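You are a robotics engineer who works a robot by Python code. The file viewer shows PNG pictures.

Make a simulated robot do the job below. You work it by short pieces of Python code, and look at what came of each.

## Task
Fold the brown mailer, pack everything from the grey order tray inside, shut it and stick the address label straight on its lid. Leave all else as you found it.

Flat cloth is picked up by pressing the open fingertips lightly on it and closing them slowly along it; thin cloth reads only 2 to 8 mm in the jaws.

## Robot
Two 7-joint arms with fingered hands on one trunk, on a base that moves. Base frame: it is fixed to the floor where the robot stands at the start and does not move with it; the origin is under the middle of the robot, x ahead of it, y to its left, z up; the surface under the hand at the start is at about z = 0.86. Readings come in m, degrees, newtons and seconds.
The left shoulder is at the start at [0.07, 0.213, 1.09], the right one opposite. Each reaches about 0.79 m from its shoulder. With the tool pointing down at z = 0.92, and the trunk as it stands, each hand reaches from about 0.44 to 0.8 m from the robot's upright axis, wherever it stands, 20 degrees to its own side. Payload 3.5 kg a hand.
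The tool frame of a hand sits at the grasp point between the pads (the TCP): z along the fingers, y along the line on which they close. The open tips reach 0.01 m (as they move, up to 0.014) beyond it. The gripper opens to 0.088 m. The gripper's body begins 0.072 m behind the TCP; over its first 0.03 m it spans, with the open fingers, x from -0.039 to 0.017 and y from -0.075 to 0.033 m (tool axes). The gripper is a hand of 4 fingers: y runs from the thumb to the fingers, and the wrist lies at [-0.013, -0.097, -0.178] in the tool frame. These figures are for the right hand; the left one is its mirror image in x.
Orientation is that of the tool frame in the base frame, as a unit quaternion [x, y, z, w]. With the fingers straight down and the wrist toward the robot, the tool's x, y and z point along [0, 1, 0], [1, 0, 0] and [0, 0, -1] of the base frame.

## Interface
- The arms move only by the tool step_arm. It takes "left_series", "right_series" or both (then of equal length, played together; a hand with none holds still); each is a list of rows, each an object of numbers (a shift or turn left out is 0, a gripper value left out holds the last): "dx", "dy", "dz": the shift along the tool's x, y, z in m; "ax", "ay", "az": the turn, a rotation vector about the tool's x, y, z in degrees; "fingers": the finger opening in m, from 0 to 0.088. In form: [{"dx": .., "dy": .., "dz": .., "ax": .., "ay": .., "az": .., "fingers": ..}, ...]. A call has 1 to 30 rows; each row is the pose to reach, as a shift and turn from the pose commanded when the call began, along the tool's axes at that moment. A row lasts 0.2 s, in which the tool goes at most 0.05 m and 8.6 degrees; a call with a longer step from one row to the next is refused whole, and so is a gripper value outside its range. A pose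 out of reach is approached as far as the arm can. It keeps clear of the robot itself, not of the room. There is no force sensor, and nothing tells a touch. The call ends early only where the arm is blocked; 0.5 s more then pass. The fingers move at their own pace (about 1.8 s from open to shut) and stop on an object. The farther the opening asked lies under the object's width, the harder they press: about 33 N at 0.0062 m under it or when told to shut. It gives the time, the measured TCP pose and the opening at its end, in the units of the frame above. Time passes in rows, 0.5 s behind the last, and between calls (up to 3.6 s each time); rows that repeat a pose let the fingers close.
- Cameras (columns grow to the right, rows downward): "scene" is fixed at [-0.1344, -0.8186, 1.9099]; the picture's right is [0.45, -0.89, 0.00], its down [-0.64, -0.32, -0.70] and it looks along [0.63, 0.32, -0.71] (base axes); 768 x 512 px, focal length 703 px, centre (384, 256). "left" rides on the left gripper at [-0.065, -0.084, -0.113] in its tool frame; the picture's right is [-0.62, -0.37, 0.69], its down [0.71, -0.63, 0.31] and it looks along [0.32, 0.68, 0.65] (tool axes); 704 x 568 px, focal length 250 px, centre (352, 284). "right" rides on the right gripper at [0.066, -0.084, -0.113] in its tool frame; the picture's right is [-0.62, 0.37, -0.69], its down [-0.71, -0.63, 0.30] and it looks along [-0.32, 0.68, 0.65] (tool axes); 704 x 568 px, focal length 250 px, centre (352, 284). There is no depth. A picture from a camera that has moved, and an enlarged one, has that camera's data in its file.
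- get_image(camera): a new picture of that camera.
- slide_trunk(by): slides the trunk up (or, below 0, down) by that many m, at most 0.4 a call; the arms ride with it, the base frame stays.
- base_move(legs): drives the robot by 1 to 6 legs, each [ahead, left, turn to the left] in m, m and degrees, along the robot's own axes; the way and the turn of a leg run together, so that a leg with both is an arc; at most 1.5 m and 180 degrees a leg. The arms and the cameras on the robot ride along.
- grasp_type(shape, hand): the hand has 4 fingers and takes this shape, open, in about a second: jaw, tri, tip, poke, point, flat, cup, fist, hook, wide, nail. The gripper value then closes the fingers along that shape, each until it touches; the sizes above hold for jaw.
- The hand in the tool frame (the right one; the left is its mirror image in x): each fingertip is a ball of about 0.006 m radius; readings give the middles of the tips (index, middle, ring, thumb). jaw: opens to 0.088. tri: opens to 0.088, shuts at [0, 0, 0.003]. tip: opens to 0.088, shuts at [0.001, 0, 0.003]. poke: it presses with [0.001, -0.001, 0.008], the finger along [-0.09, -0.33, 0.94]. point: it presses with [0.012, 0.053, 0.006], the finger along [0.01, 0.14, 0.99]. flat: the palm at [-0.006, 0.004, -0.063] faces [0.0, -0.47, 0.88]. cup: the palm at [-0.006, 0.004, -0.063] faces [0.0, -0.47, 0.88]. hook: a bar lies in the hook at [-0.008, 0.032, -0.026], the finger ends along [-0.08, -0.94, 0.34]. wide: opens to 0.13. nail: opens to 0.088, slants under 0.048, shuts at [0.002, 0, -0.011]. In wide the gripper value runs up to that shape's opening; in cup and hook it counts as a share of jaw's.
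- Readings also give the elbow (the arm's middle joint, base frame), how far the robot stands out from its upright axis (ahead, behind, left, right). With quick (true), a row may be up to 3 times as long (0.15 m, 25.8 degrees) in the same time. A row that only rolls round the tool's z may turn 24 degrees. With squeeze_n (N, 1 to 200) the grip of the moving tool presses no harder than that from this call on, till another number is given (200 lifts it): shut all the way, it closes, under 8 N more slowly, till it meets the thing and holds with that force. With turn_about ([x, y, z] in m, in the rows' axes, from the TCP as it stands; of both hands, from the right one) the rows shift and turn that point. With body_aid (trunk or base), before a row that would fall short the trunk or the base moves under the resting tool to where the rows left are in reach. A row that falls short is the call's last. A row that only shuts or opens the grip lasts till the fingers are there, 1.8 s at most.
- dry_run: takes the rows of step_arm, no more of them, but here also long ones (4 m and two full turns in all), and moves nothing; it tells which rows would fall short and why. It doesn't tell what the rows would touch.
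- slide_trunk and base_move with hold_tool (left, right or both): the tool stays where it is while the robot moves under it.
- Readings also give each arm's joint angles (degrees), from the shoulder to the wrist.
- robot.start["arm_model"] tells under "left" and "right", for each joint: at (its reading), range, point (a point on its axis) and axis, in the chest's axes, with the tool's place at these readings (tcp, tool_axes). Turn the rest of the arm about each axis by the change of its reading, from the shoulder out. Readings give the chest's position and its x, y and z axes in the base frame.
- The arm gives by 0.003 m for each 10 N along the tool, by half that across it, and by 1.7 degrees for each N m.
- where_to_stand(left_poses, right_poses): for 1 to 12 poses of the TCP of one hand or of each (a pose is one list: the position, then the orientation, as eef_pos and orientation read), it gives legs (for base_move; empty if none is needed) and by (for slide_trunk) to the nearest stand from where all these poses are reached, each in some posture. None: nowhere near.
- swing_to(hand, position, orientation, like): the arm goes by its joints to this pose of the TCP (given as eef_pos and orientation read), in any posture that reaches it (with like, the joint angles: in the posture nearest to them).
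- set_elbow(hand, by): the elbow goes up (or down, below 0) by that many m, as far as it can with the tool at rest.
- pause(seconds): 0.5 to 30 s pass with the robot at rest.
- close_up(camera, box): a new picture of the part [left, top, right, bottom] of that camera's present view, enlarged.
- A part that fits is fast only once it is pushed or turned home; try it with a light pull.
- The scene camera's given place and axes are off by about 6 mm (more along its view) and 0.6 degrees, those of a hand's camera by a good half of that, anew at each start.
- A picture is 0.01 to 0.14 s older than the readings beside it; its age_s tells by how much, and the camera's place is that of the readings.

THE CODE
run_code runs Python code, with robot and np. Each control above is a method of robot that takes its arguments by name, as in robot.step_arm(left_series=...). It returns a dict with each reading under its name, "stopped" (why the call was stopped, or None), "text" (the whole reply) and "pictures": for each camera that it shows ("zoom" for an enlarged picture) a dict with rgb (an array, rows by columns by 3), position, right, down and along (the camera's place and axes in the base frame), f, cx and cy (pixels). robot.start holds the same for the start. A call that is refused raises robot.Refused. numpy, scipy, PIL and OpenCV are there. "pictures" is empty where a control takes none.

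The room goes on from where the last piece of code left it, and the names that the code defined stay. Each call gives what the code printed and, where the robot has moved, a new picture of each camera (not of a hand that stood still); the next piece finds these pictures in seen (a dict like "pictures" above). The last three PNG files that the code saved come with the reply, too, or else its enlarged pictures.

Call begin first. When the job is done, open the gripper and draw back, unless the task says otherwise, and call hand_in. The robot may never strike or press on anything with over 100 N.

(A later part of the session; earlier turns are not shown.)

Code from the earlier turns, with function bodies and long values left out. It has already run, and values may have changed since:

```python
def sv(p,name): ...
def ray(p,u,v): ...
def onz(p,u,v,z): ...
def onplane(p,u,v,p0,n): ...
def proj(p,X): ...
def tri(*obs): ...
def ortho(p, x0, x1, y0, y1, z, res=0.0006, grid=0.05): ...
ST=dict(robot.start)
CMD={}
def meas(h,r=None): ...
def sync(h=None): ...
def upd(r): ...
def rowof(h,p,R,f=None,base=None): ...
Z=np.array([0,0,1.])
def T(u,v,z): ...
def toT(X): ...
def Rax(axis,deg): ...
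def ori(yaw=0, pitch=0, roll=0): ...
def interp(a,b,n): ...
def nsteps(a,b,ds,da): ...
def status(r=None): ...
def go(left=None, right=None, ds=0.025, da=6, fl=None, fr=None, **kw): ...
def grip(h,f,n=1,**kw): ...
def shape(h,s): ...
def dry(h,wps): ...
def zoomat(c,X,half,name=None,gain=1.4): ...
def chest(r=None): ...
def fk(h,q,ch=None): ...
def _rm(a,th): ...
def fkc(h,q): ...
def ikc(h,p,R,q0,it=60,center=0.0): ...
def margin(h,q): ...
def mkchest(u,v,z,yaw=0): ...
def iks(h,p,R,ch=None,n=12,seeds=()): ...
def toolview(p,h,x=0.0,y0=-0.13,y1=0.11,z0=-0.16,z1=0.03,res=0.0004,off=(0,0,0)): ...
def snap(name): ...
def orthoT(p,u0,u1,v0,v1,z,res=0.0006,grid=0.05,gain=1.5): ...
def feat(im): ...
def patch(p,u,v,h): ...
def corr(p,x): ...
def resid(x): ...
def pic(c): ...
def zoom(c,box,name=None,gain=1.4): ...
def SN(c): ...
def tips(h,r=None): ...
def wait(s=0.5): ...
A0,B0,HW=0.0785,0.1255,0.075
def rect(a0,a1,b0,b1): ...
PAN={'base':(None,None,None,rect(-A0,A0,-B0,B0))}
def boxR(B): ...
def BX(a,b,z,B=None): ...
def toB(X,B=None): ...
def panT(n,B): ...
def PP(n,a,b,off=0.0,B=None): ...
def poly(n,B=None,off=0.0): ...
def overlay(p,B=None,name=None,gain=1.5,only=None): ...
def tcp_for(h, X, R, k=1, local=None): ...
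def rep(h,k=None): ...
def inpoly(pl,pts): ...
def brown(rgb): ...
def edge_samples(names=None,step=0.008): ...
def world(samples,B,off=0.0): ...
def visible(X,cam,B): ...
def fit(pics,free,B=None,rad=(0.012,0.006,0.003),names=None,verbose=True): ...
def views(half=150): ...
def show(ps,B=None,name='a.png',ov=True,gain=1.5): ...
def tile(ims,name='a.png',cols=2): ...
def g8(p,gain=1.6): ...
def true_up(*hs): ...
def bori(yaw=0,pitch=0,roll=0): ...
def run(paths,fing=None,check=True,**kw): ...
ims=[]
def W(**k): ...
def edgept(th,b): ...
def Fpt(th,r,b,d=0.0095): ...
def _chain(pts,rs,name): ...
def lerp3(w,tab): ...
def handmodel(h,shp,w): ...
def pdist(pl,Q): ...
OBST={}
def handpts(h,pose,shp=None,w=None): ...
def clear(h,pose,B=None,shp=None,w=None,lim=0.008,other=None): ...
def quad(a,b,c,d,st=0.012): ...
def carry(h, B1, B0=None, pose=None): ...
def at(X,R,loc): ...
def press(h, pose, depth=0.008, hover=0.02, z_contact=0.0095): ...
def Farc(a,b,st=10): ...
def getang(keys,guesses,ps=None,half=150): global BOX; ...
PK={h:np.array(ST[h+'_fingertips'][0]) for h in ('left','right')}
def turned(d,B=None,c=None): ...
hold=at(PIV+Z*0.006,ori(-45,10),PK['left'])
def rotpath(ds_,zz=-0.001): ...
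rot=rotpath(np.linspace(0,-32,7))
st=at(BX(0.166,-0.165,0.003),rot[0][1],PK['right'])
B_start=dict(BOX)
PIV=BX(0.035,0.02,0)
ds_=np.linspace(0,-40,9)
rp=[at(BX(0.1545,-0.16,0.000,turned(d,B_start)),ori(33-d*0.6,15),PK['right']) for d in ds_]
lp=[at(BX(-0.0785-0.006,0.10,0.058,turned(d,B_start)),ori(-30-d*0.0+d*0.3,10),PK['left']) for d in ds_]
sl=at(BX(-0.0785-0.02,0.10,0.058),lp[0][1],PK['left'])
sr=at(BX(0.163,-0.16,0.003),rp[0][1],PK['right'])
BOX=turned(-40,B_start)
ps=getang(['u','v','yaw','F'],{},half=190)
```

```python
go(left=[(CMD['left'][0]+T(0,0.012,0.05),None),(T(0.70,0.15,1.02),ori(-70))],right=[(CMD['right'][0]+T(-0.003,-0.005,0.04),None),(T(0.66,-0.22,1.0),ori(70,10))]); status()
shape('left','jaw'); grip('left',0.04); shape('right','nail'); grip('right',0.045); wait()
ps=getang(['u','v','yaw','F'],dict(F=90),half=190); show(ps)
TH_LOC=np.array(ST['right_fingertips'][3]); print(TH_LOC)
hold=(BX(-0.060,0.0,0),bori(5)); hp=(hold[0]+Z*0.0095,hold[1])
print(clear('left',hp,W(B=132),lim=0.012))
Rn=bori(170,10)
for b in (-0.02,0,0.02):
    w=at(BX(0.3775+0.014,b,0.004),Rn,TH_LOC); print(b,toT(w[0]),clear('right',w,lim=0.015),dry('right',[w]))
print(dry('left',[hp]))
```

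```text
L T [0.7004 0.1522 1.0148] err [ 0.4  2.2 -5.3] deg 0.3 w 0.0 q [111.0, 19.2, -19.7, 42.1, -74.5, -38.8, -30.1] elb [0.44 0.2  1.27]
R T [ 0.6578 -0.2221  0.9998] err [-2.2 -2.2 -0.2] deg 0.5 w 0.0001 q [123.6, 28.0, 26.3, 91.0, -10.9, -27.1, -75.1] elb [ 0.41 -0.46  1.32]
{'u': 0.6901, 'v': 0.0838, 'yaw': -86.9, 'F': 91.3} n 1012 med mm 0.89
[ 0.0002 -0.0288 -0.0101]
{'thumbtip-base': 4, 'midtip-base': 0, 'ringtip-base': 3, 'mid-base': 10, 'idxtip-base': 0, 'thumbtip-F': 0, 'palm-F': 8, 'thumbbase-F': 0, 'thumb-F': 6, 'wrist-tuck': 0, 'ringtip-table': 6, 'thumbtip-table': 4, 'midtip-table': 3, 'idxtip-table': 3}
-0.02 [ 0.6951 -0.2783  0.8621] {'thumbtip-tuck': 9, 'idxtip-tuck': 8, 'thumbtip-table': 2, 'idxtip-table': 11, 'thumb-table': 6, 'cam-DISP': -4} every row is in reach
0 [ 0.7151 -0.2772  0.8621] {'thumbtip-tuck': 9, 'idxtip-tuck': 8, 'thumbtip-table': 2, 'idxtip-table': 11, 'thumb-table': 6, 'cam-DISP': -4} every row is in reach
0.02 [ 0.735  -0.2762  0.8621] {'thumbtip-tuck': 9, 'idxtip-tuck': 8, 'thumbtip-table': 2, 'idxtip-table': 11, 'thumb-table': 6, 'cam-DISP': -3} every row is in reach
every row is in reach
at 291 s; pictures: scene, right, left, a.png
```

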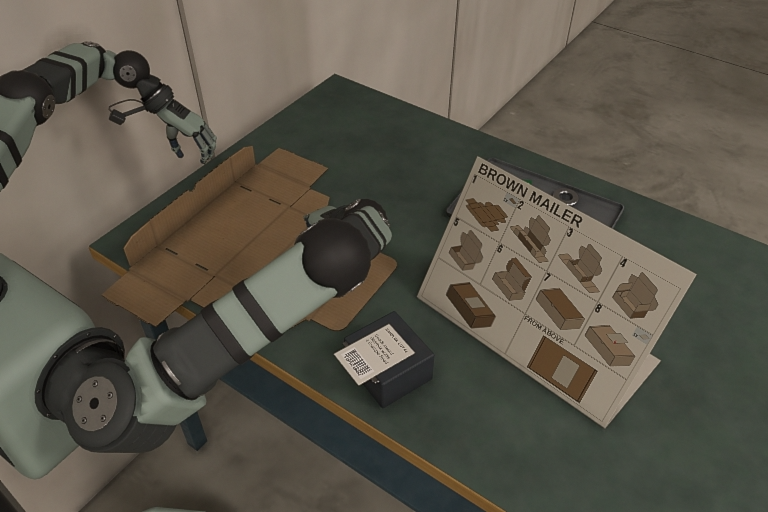

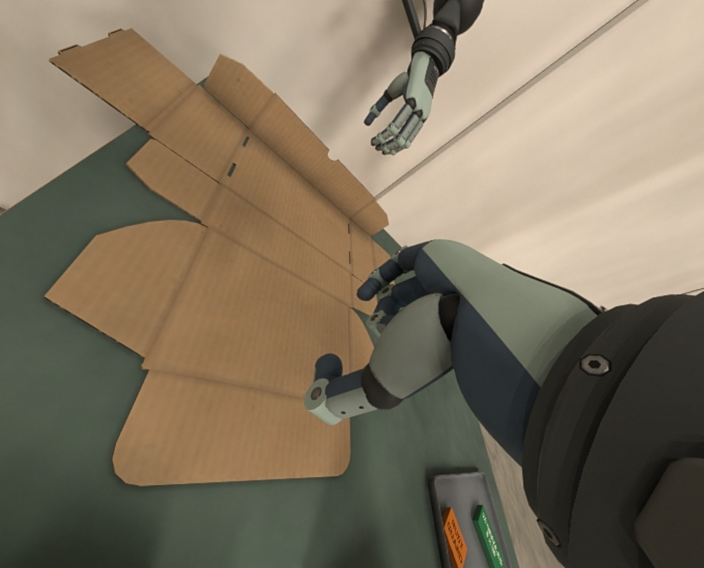

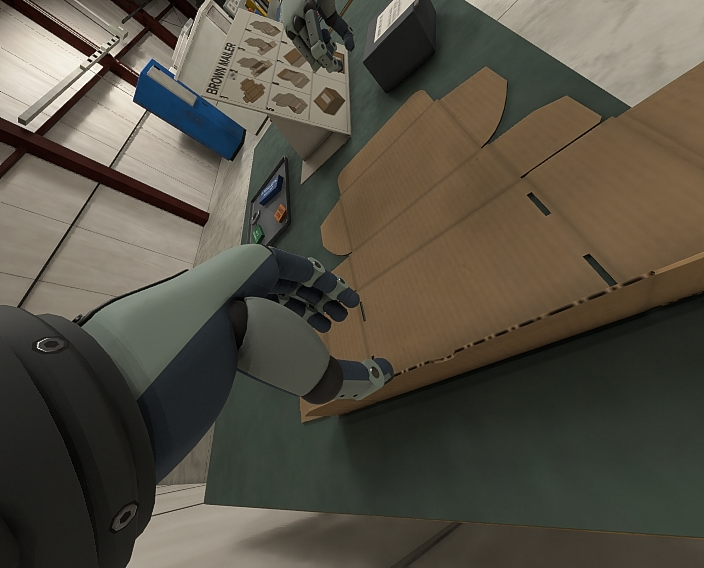

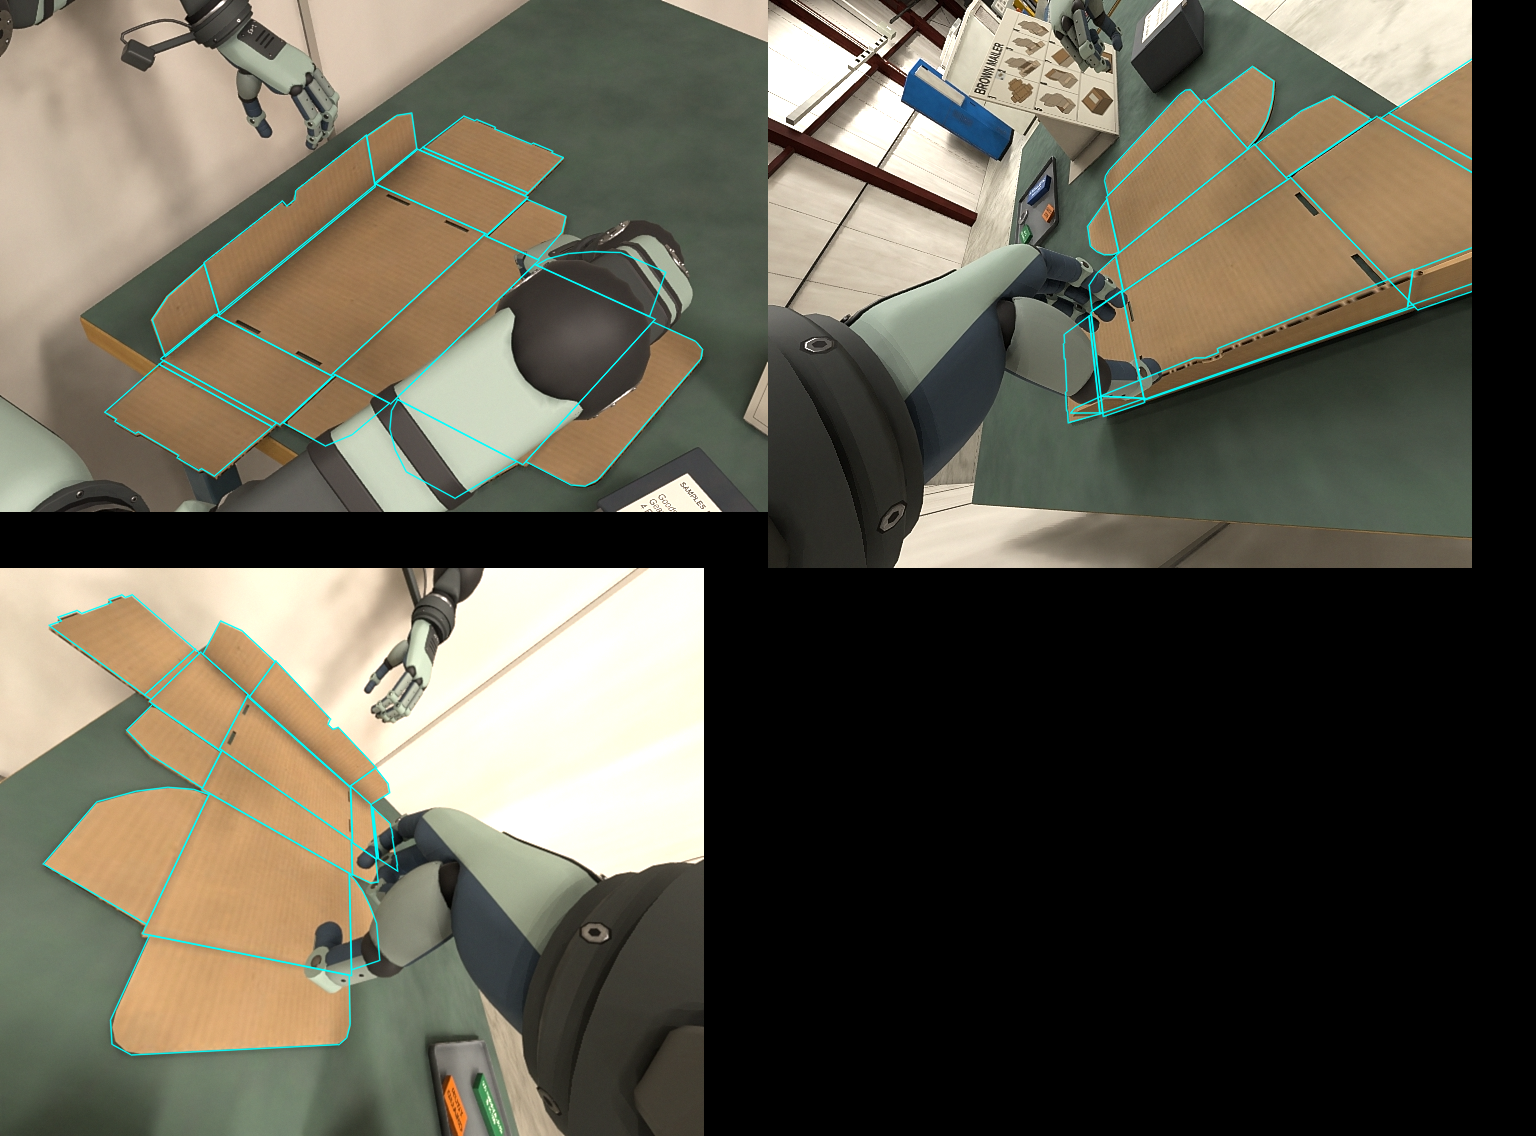

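```python
BOX['F']=90
hold=(BX(-0.063,0.015,0),bori(6)); Rn=bori(165,10)
w=at(BX(0.3775+0.016,0.02,0.002),Rn,TH_LOC)
go(left=(hold[0]+Z*0.11,hold[1]),right=(w[0]+Z*0.03,Rn)); true_up('left','right'); status()
assert toT(ST['left_elbow'])[1]<0.27
go(left=(hold[0]+Z*0.04,hold[1]),ds=0.015); wait(); status()
press('left',hold,0.011)
go(right=w,ds=0.006); wait(); rep('right'); status()
ps=getang(['u','v','yaw','F'],{},half=190); print(toB(T(*tips('right')[3])))
zoomat('scene',T(0.66,-0.35,0.94),70,'a.png')
```

```text
L T [0.7007 0.1479 0.9733] err [-1.1  0.3  0.3] deg 0.3 w 0.0402 q [100.0, 25.4, 5.3, 31.8, -65.9, -60.7, -43.7] elb [0.44 0.21 1.21]
R T [ 0.7375 -0.2797  0.8898] err [-0.3 -1.1 -0.3] deg 0.4 w 0.0437 q [88.5, 20.3, 36.0, 36.5, -20.6, -57.4, -80.6] elb [ 0.45 -0.42  1.16]
L T [0.7032 0.147  0.9047] err [ 1.4 -0.6  1.6] deg 0.3 w 0.0402 q [89.9, 25.1, 10.5, 27.3, -58.2, -59.7, -53.0] elb [0.44 0.21 1.16]
R T [ 0.7375 -0.2798  0.8898] err [-0.2 -1.2 -0.3] deg 0.4 w 0.0437 q [88.5, 20.3, 36.0, 36.5, -20.6, -57.4, -80.6] elb [ 0.45 -0.42  1.16]
l cmd [0.7017 0.1475 0.8615] err [-1.4  0.2 12.1] idx [0.6989 0.1225 0.8706] mid [0.7132 0.1233 0.8711] thumb [0.6963 0.1748 0.8705] w 0.0389
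r cmd [ 0.7377 -0.2786  0.8601] err [0.4 0.  1.8] idx [ 0.7435 -0.2535  0.8765] mid [ 0.7435 -0.2891  0.9008] thumb [ 0.732  -0.308   0.8669] w 0.0437
L T [0.7001 0.1481 0.8733] err [-1.7  0.5 11.7] deg 1.0 w 0.0401 q [83.5, 25.1, 19.2, 23.5, -48.9, -63.1, -62.7] elb [0.44 0.21 1.13]
R T [ 0.7382 -0.2786  0.8619] err [0.4 0.  1.8] deg 0.4 w 0.0437 q [80.3, 16.8, 40.8, 24.6, -18.5, -61.9, -83.6] elb [ 0.45 -0.4   1.13]
{'u': 0.6904, 'v': 0.0834, 'yaw': -86.9, 'F': 91.4} n 797 med mm 0.82
[0.3931 0.02   0.0039]
at 303 s; pictures: scene, right, left, a.png
```

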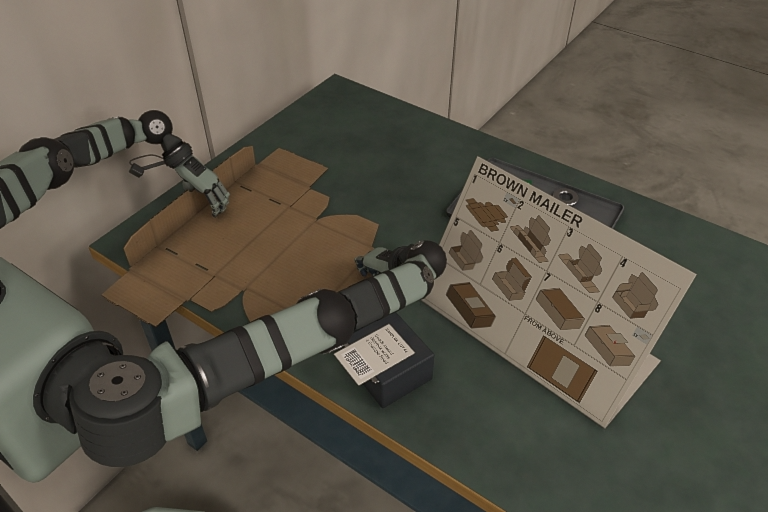

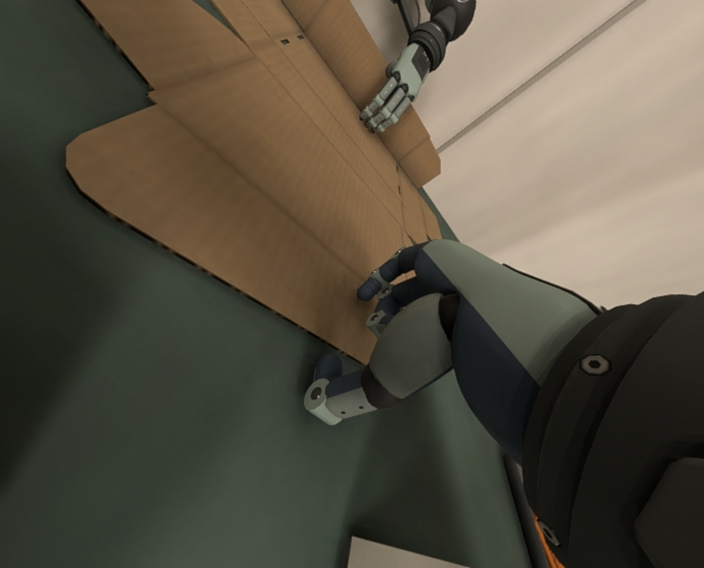

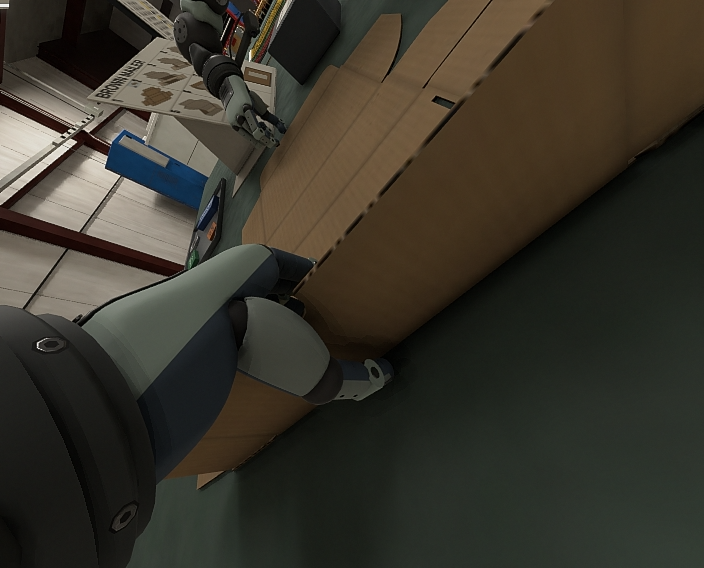

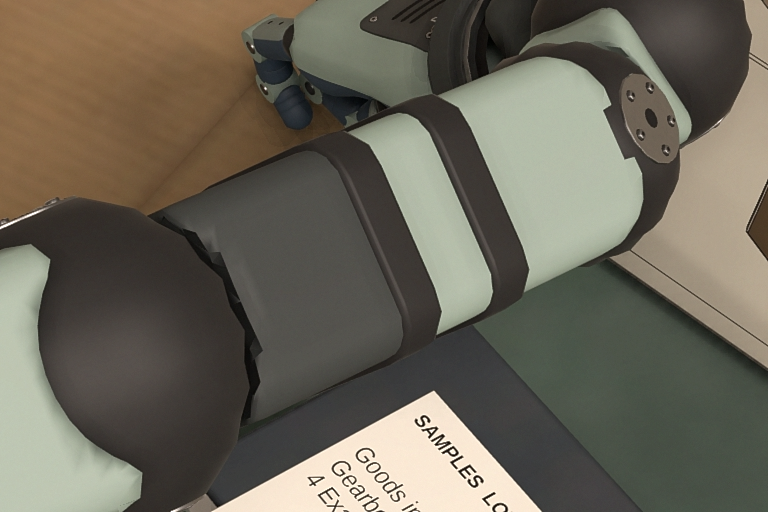

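```python
def tuckpt(th,b=0.02): return PP('tuck',0.3775,b,-0.0013,W(tuck=th))+boxR(BOX).apply([0.0005,0,0.0075])
wp=[BX(0.3775+0.005,0.02,0.002),BX(0.3775,0.02,0.002)]
go(right=[at(p,Rn,TH_LOC) for p in wp],ds=0.003); wait(); print(toB(T(*tips('right')[3])))
wp=[BX(0.3775-0.0005,0.02,0.008),BX(0.3775-0.001,0.02,0.014)]+[tuckpt(th) for th in (12,16,20,25,30)]
go(right=[at(p,Rn,TH_LOC) for p in wp],ds=0.003); wait(); print(toB(T(*tips('right')[3])))
ps=getang(['u','v','yaw','tuck','lid'],dict(tuck=28),half=190); show(ps)
```

```text
[0.3836 0.0172 0.0029]
[0.3802 0.0175 0.0444]
{'u': 0.6905, 'v': 0.0834, 'yaw': -86.7, 'tuck': 0.8, 'lid': 9.7} n 804 med mm 1.16
at 310 s; pictures: scene, right, a.png
```

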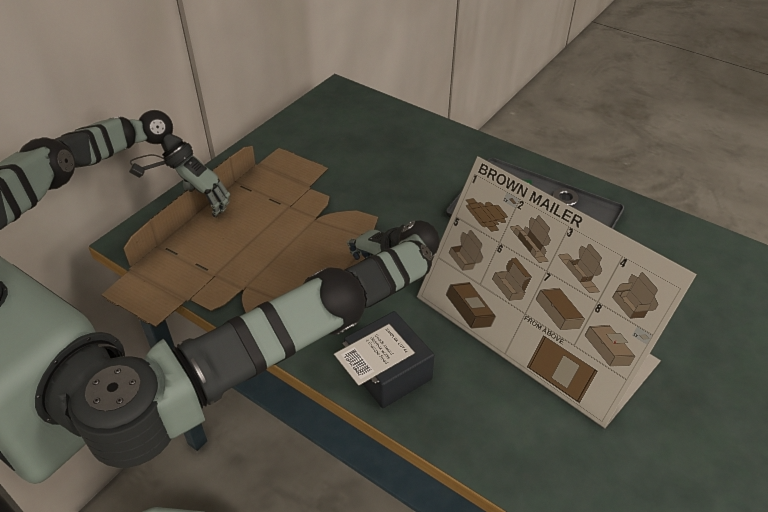

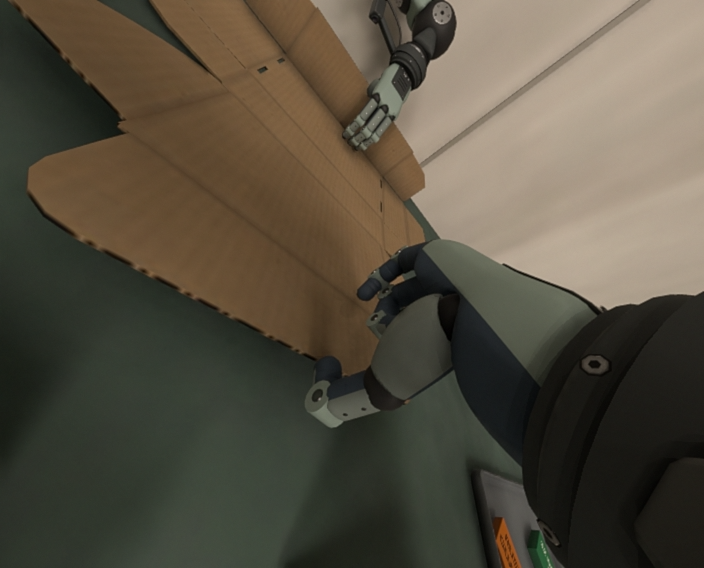

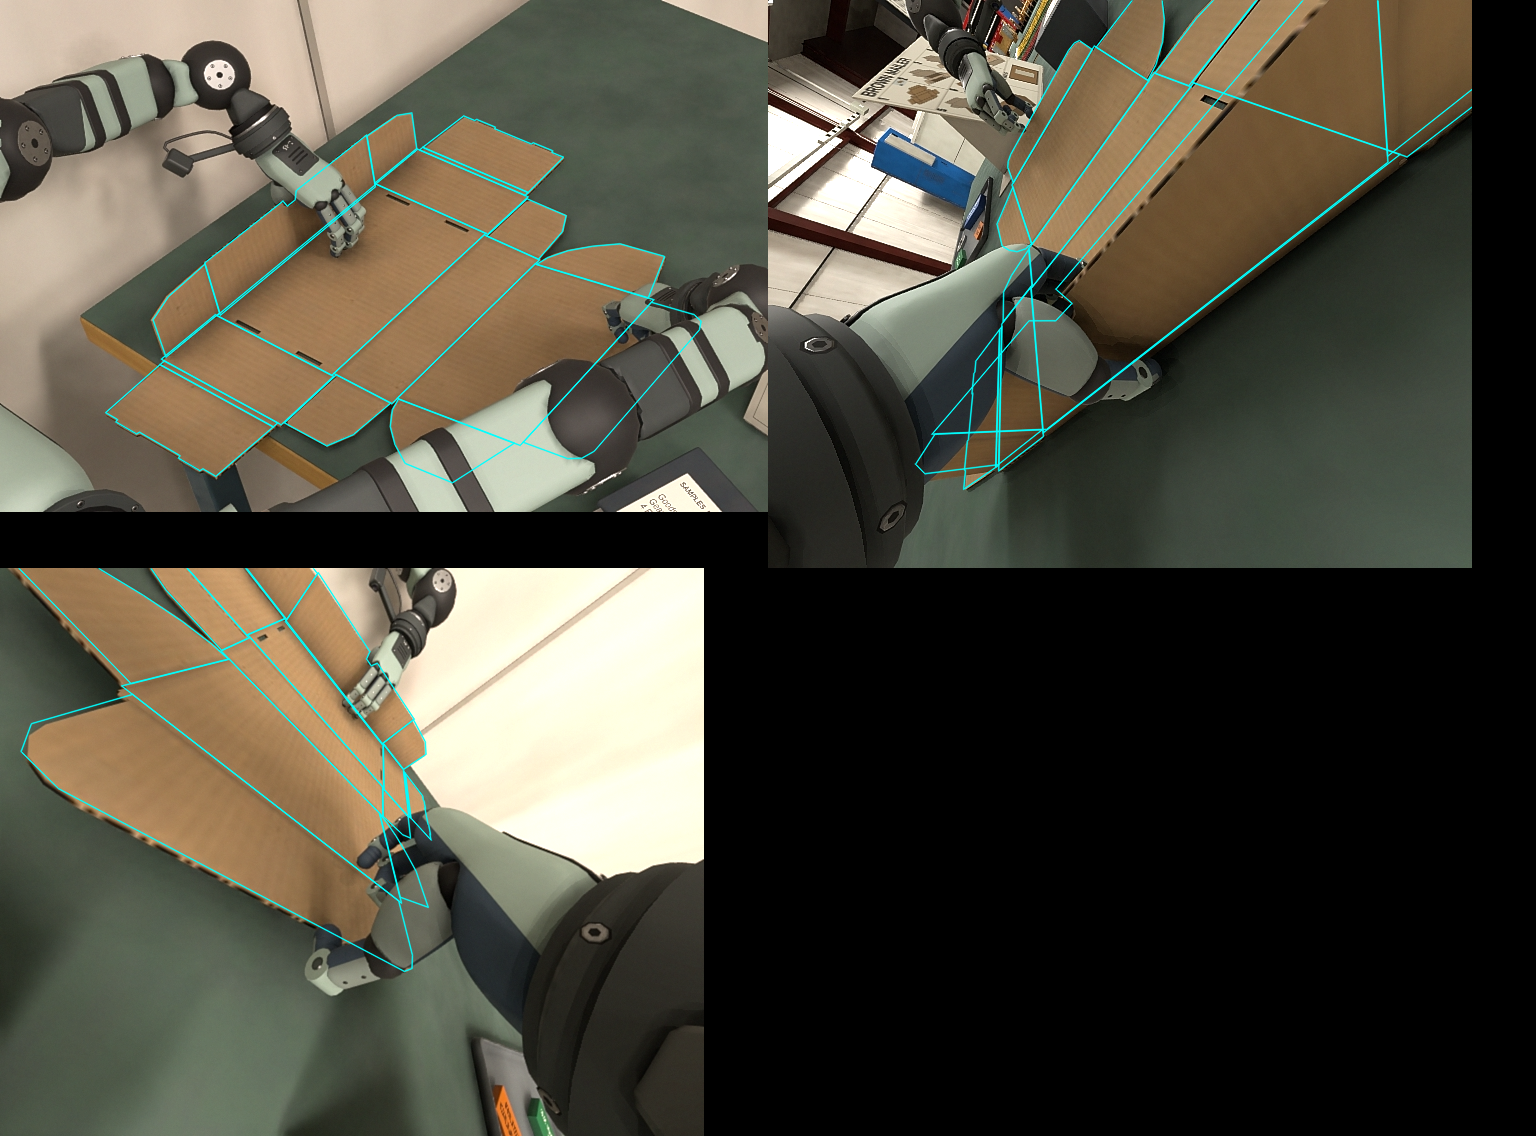

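```python
def polar(X): b=toB(X); return np.hypot(b[0]-A0,b[2]+0.0013),np.degrees(np.arctan2(b[2]+0.0013,b[0]-A0))
def ppt(r,th,b=0.02): return BX(A0+r*np.cos(np.radians(th)),b,r*np.sin(np.radians(th))-0.0013)
rc,thc=polar(CMD['right'][0]+Rn.apply(TH_LOC)); print(rc,thc,polar(T(*tips('right')[3])),ST['right_fingertips'][3])
rc+=0.004
for th in np.arange(11,42,3.0):
    go(right=at(ppt(rc,th),Rn,TH_LOC),ds=0.006); wait()
    rm,tm=polar(T(*tips('right')[3])); dfl=rm-rc
    print(th,round(rc,4),round(rm,4),round(tm,1),round(dfl*1000,1),ST['right_fingertips'][3])
    rc+=np.clip(0.6*(dfl-0.005),-0.003,0.002)-0.0005
ps=getang(['u','v','yaw','B','lid','tuck'],dict(B=22,lid=22,tuck=8),half=190); show(ps)
```

```text
0.2932578758213795 8.283495364671072 (np.float64(0.30514819681525257), np.float64(8.614279499261286)) [0.0006, -0.031, -0.0113]
11.0 0.2973 0.3048 11.3 7.6 [0.001, -0.0284, -0.0115]
14.0 0.2983 0.3035 14.3 5.2 [0.0011, -0.029, -0.0116]
17.0 0.2979 0.3045 17.3 6.6 [0.0002, -0.0288, -0.012]
20.0 0.2984 0.3043 20.3 5.9 [0.0002, -0.0288, -0.012]
23.0 0.2984 0.3042 22.8 5.8 [0.0003, -0.0298, -0.0114]
26.0 0.2984 0.3036 26.0 5.2 [-0.0004, -0.0295, -0.011]
29.0 0.298 0.2993 28.9 1.3 [-0.0004, -0.0295, -0.011]
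32.0 0.2953 0.2965 32.0 1.3 [-0.0004, -0.0295, -0.011]
35.0 0.2925 0.2938 35.0 1.3 [-0.0004, -0.0295, -0.011]
38.0 0.2898 0.2914 37.6 1.6 [-0.0004, -0.0295, -0.011]
41.0 0.2872 0.2898 40.8 2.6 [-0.0004, -0.0295, -0.011]
{'u': 0.6912, 'v': 0.0831, 'yaw': -86.7, 'B': 35.6, 'lid': 6.1, 'tuck': 13.4} n 719 med mm 0.91
at 328 s; pictures: scene, right, a.png
```

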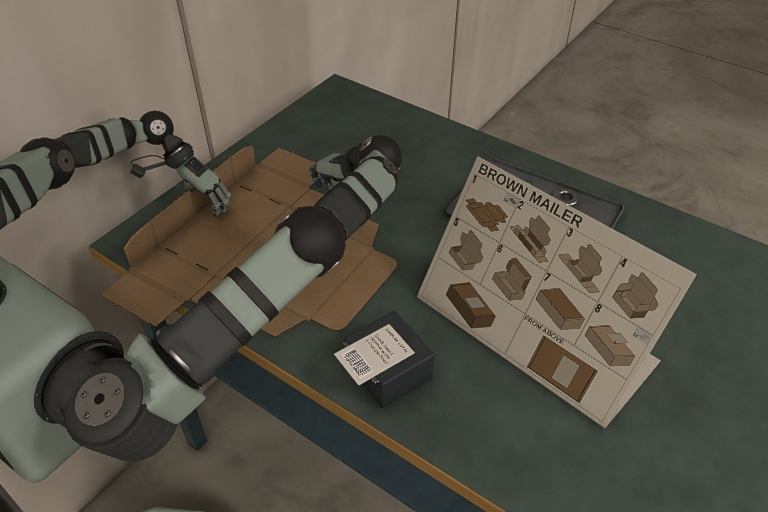

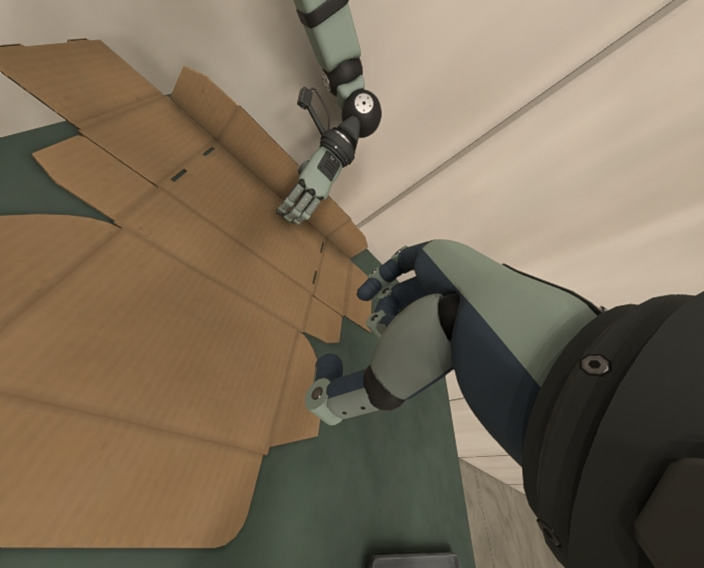

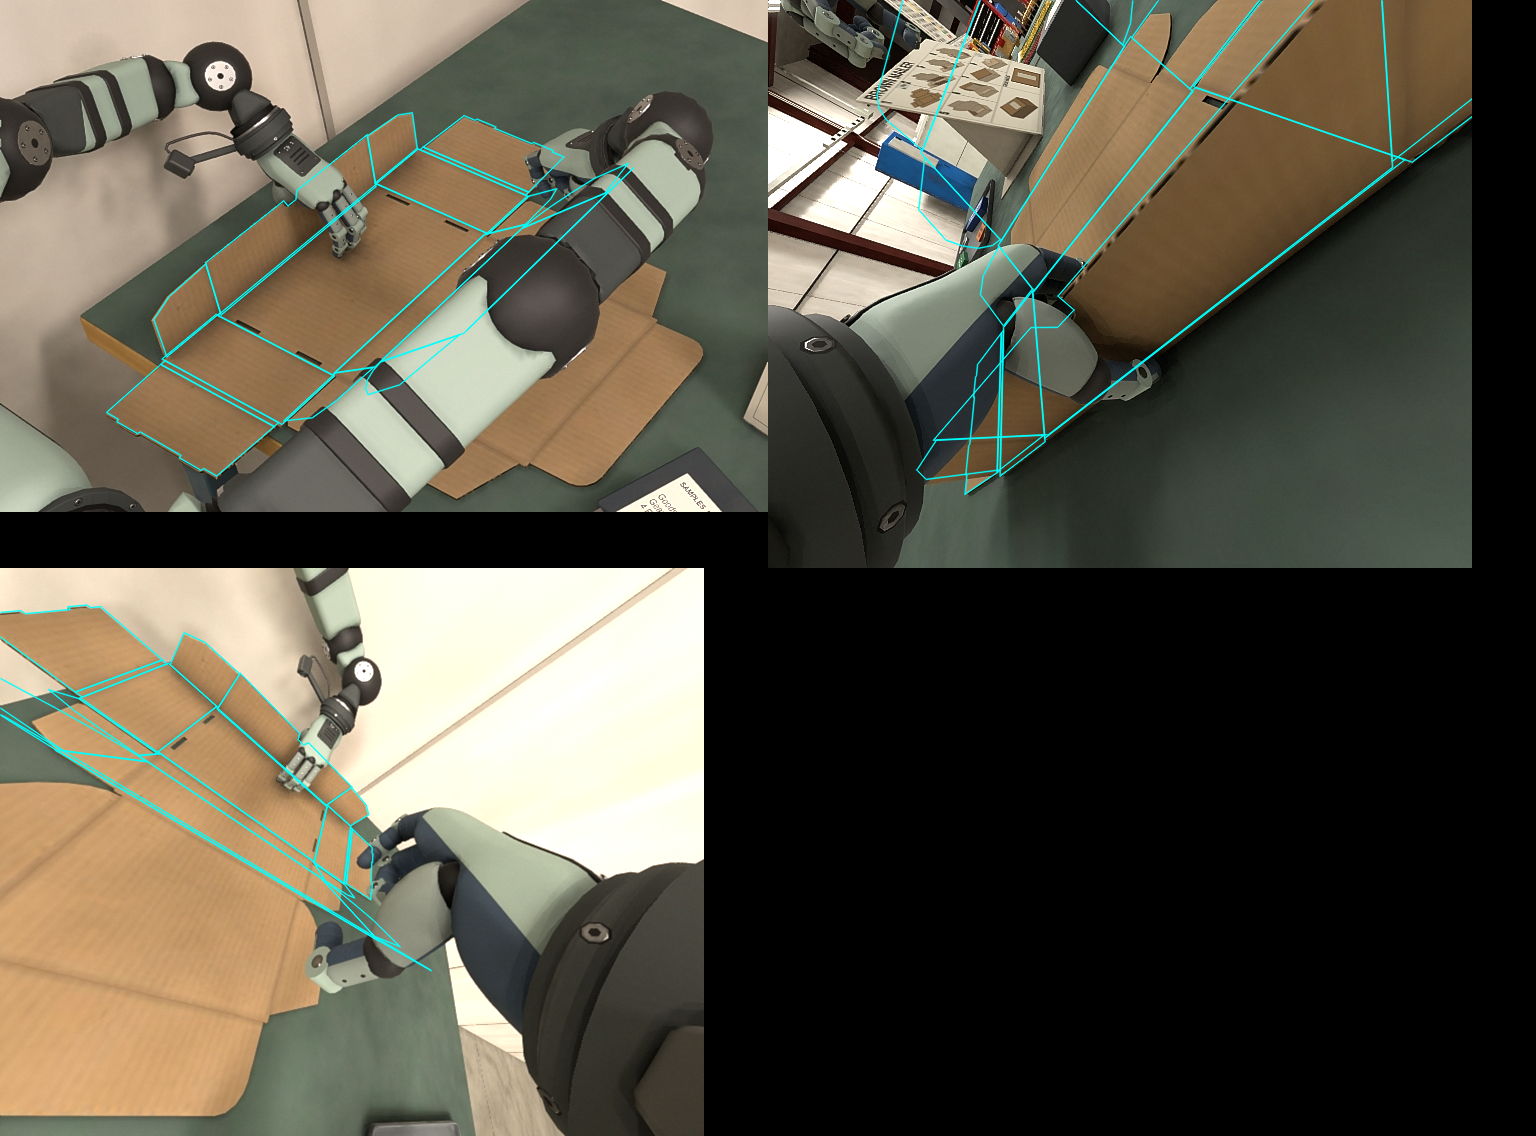

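```python
BOX.update(B=0,lid=0,tuck=0)
go(left=(CMD['left'][0]+Z*0.105,None),ds=0.015)
ps=getang(['u','v','yaw','B','lid','tuck'],{},half=190)
BOX.update(B=0,lid=0,tuck=0)
hold=(BX(0.165,0.02,0),bori(25)); w=at(BX(0.3775+0.016,0.02,0.002),Rn,TH_LOC)
hp=(hold[0]+Z*0.0095,hold[1]); oth=handpts('left',hp)
def Tpt(th,r,d=0.0095,b=0.02): return PP('tuck',0.308+r,b,-d,W(tuck=th))
for th in (55,75): print(clear('right',at(Tpt(th,0.055),Rn,TH_LOC),W(tuck=th),other=oth,lim=0.02))
print(clear('left',hp,lim=0.01),dry('left',[(hp[0]+Z*0.1,hp[1]),hp]))
go(left=[(hold[0]+Z*0.115,hold[1])],right=[(w[0]+Z*0.15,Rn)]); status()
go(left=(hold[0]+Z*0.04,hold[1]),right=(w[0]+Z*0.03,Rn)); true_up('right')
press('left',hold,0.011)
go(right=w,ds=0.006); wait(); rep('right'); status()
```

```text
{'u': 0.6912, 'v': 0.0834, 'yaw': -86.8, 'B': -1.1, 'lid': 1.6, 'tuck': -0.7} n 860 med mm 1.00
{'thumbtip-tuck': 0, 'midtip-tuck': 17, 'ring-tuck': 14, 'thumbbase-tuck': 9, 'thumb-tuck': 6, 'ringtip-tuck': 15, 'mid-tuck': 17}
{'thumbtip-tuck': 1, 'midtip-tuck': 13, 'ring-tuck': 10, 'thumbbase-tuck': 13, 'thumb-tuck': 12, 'ringtip-tuck': 10, 'mid-tuck': 14}
{'thumbtip-B': 1, 'thumbtip-lid': 7, 'midtip-lid': 0, 'ringtip-lid': 3, 'mid-lid': 10, 'idxtip-lid': 0, 'ringtip-table': 6, 'thumbtip-table': 4, 'midtip-table': 3, 'idxtip-table': 3} every row is in reach
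L T [ 0.7221 -0.0803  0.9774] err [ 1.7 -0.2 -0.6] deg 0.4 w 0.0384 q [115.2, -10.2, -12.5, 60.7, -48.6, -19.4, -22.7] elb [0.45 0.05 1.3 ]
R T [ 0.7409 -0.2824  1.0088] err [ 1.3 -3.5 -1.3] deg 0.4 w 0.0449 q [105.3, 22.9, 31.5, 47.2, -21.4, -59.8, -72.6] elb [ 0.44 -0.43  1.25]
l cmd [ 0.7203 -0.0802  0.8615] err [ 1.9  0.1 10.2] idx [ 0.73   -0.1048  0.8683] mid [ 0.7437 -0.0984  0.8691] thumb [ 0.708  -0.0558  0.8701] w 0.0402
r cmd [ 0.7395 -0.2789  0.8601] err [ 0.1 -0.1  0.4] idx [ 0.7451 -0.2541  0.8752] mid [ 0.7446 -0.2896  0.8994] thumb [ 0.7335 -0.3094  0.8662] w 0.0449
L T [ 0.7218 -0.0799  0.8716] err [ 1.4  0.3 10. ] deg 0.3 w 0.0399 q [99.4, -9.1, -12.1, 50.8, -43.6, -15.3, -26.9] elb [0.46 0.05 1.21]
R T [ 0.7396 -0.279   0.8605] err [ 0.1 -0.2  0.4] deg 0.4 w 0.0449 q [79.6, 16.3, 42.2, 23.4, -16.3, -61.7, -85.8] elb [ 0.45 -0.4   1.12]
at 343 s; pictures: scene, right, left, 562_zoom.png
```

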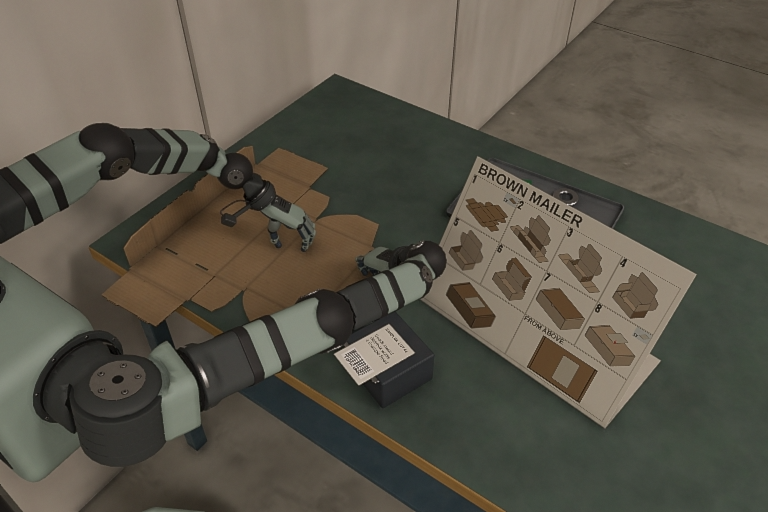

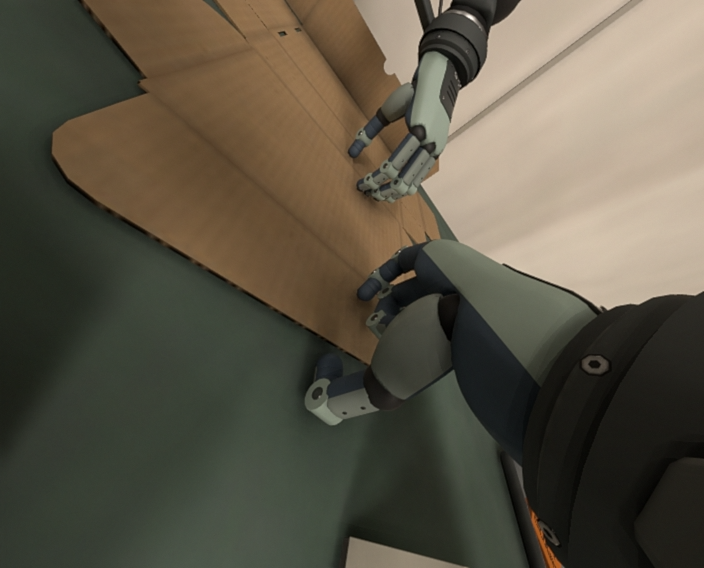

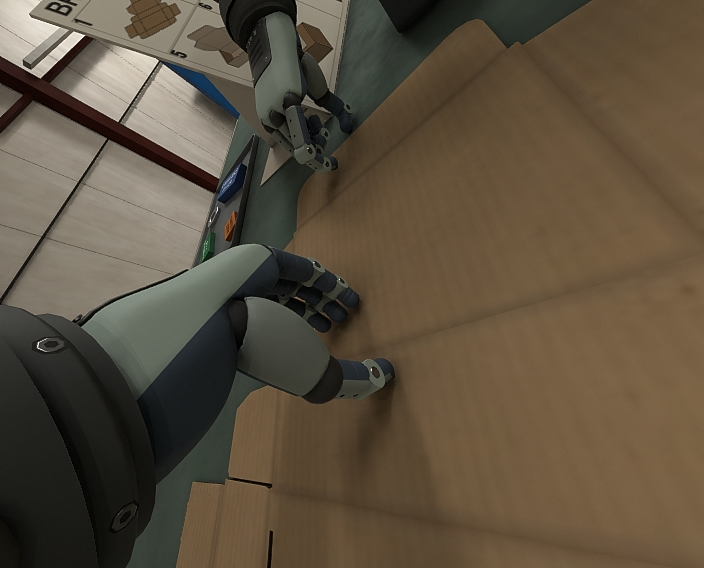

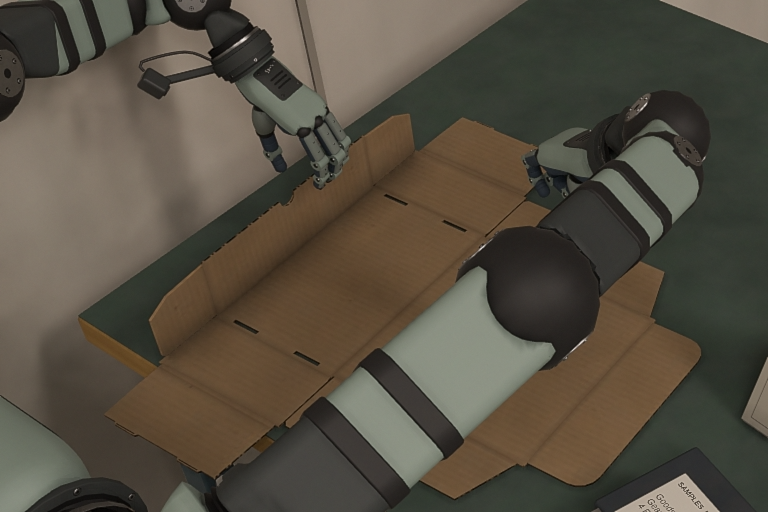

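```python
wp=[BX(0.3775+0.005,0.02,0.002),BX(0.3775,0.02,0.002)]
go(right=[at(p,Rn,TH_LOC) for p in wp],ds=0.003); wait(); print(toB(T(*tips('right')[3])))
wp=[BX(0.3775-0.0005,0.02,0.008),BX(0.3775-0.001,0.02,0.014)]+[tuckpt(th) for th in (12,16,20,25,30)]
go(right=[at(p,Rn,TH_LOC) for p in wp],ds=0.003); wait(); print(toB(T(*tips('right')[3])),toB(tuckpt(30)))
go(right=[at(tuckpt(th),Rn,TH_LOC) for th in range(35,56,5)],ds=0.004); wait(); print(toB(T(*tips('right')[3])),toB(tuckpt(55)))
ps=getang(['u','v','yaw','tuck','lid'],dict(tuck=52),half=190); show(ps)
```

```text
[0.3821 0.0203 0.0036]
[0.3676 0.0205 0.0437] [0.3687 0.02   0.0409]
[0.346  0.0196 0.0636] [0.3484 0.02   0.0631]
{'u': 0.6903, 'v': 0.0841, 'yaw': -86.7, 'tuck': 60.2, 'lid': 2.0} n 527 med mm 0.83
at 353 s; pictures: scene, right, left, a.png
```

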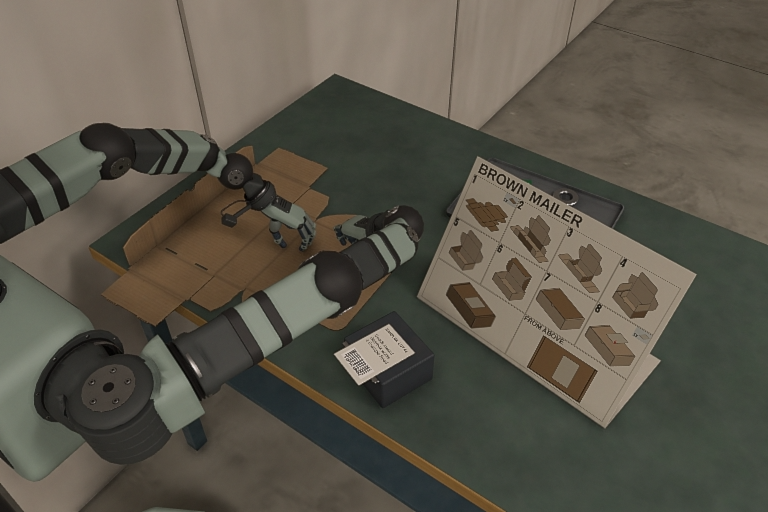

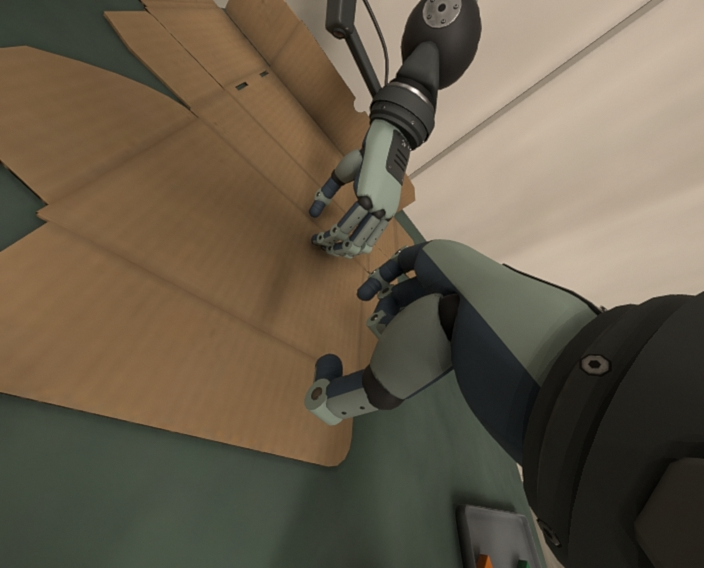

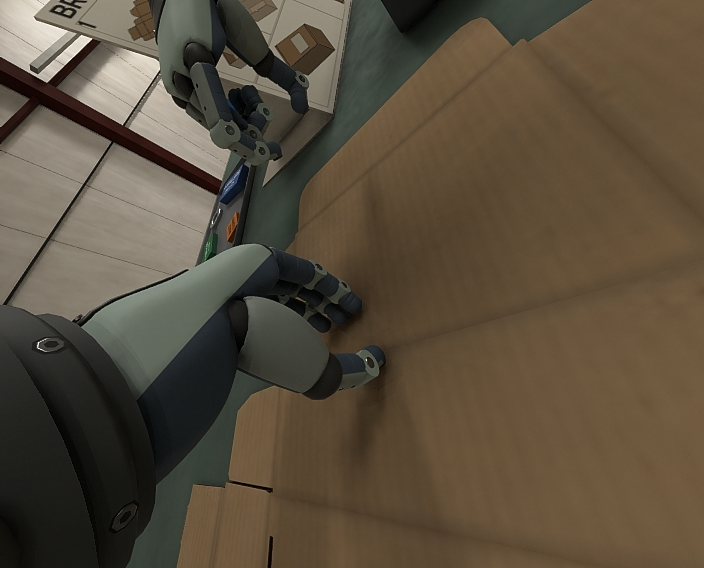

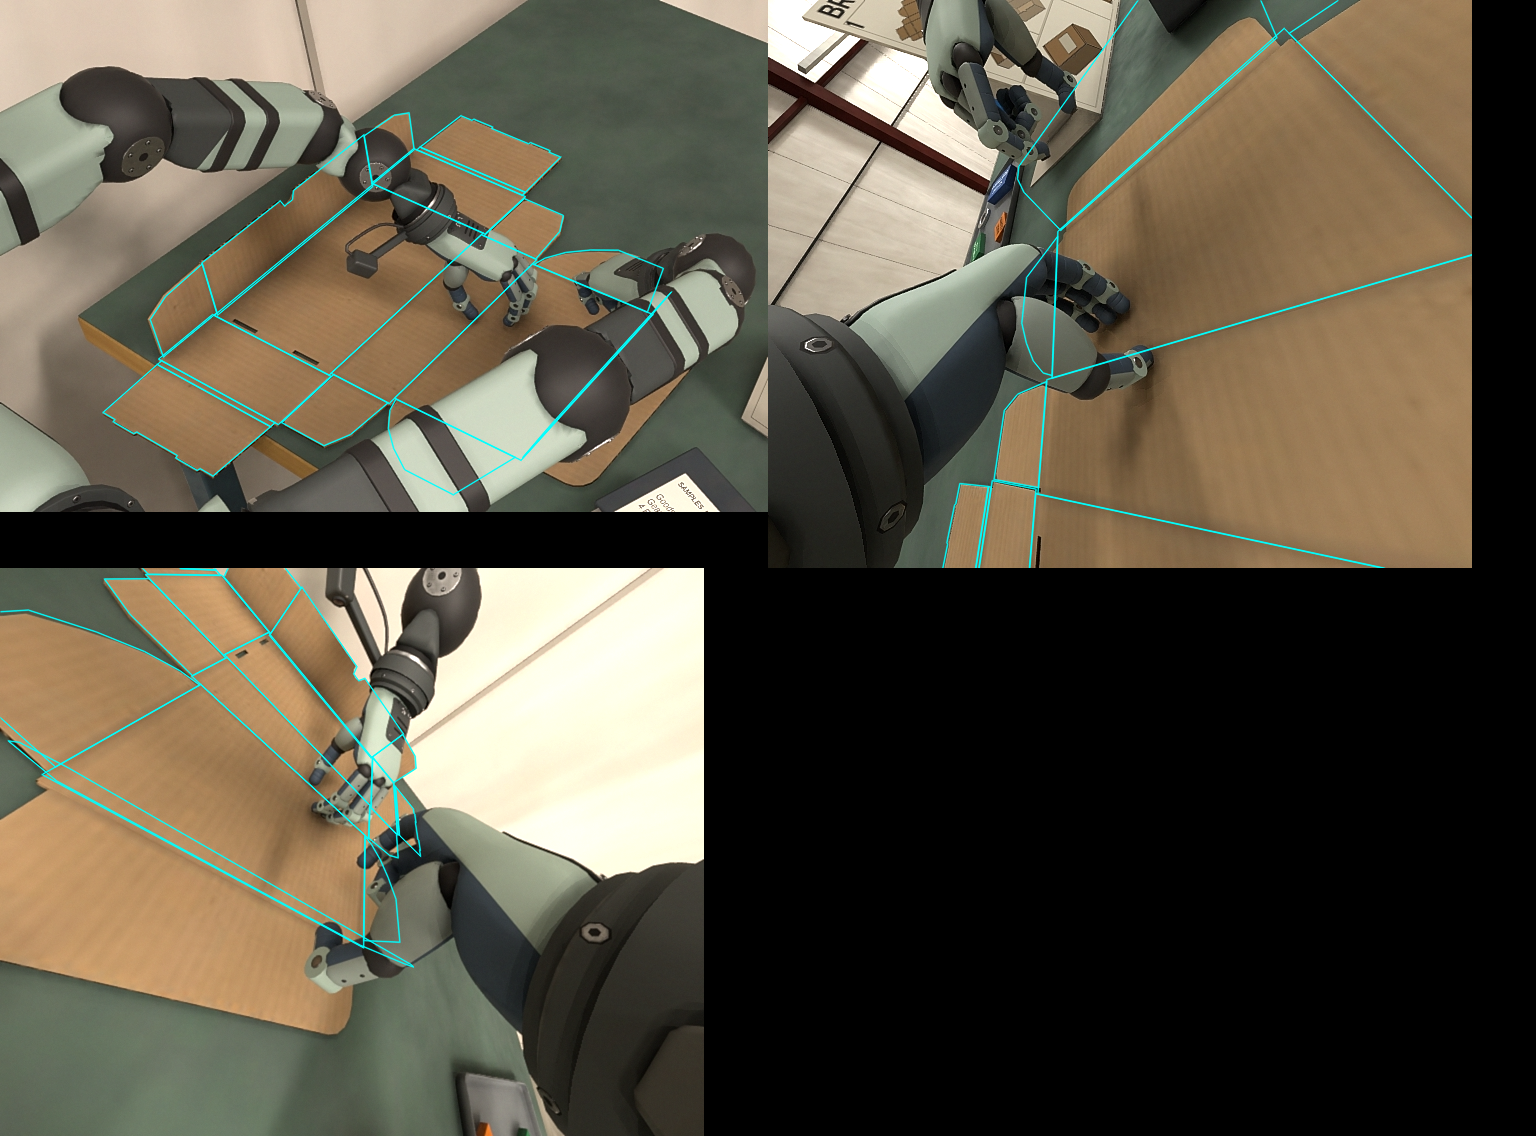

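```python
BOX.update(B=0,lid=0,tuck=0)
go(left=(CMD['left'][0]+Z*0.035,None),right=(CMD['right'][0]+T(0,-0.02,0.01),None),ds=0.015); grip('left',0.065); wait()
ps=getang(['u','v','yaw','tuck'],{},half=190); BOX['tuck']=0
hold=(BX(0.20,0.03,0),bori(25)); Rn=bori(172,17); w=at(BX(0.3775+0.016,0.03,0.002),Rn,TH_LOC)
print(clear('right',w,lim=0.012))
go(left=(hold[0]+Z*0.035,hold[1]),right=[(w[0]+Z*0.06,Rn),(w[0]+Z*0.025,Rn)]); true_up('right')
press('left',hold,0.009)
go(right=w,ds=0.006); wait(); rep('right'); status()
ims=[]
for a,dz in [(0.005,0.002),(-0.001,0.002),(-0.002,0.009),(-0.003,0.016)]:
    go(right=at(BX(0.3775+a,0.03,dz),Rn,TH_LOC),ds=0.003); wait(0.5); print(a,dz,toB(T(*tips('right')[3])),ST['right_fingertips'][3])
    ims.append(g8(zoom('right',[220,270,400,415])))
tile(ims,'a.png',2)
```

```text
{'u': 0.6912, 'v': 0.084, 'yaw': -86.8, 'tuck': 0.6} n 673 med mm 0.80
{'thumbtip-tuck': 10, 'thumbtip-table': 0, 'thumb-table': 2, 'cam-DISP': -13}
Traceback (most recent call last):
  File "code57", line 7, in <module>
    go(left=(hold[0]+Z*0.035,hold[1]),right=[(w[0]+Z*0.06,Rn),(w[0]+Z*0.025,Rn)]); true_up('right')
    ~~^^^^^^^^^^^^^^^^^^^^^^^^^^^^^^^^^^^^^^^^^^^^^^^^^^^^^^^^^^^^^^^^^^^^^^^^^^^
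  File "code8", line 48, in go
    return run(paths,fing={'left':fl,'right':fr},**kw)
  File "code28", line 8, in run
    if 'short' in t: raise RuntimeError('DRY: '+' | '.join(l for l in t.split('\n') if 'short' in l))
                     ^^^^^^^^^^^^^^^^^^^^^^^^^^^^^^^^^^^^^^^^^^^^^^^^^^^^^^^^^^^^^^^^^^^^^^^^^^^^^^^^
RuntimeError: DRY: right hand would fall short: row 3, 4 (row 3: the arm is stretched; short by 0.017 m and 1.0 degrees; the last pose is in reach with the trunk moved by -0.05 m; with body_aid the robot looks for a place from which the rows are in reach)
at 356 s; pictures: scene, right, left, 605_zoom.png
```

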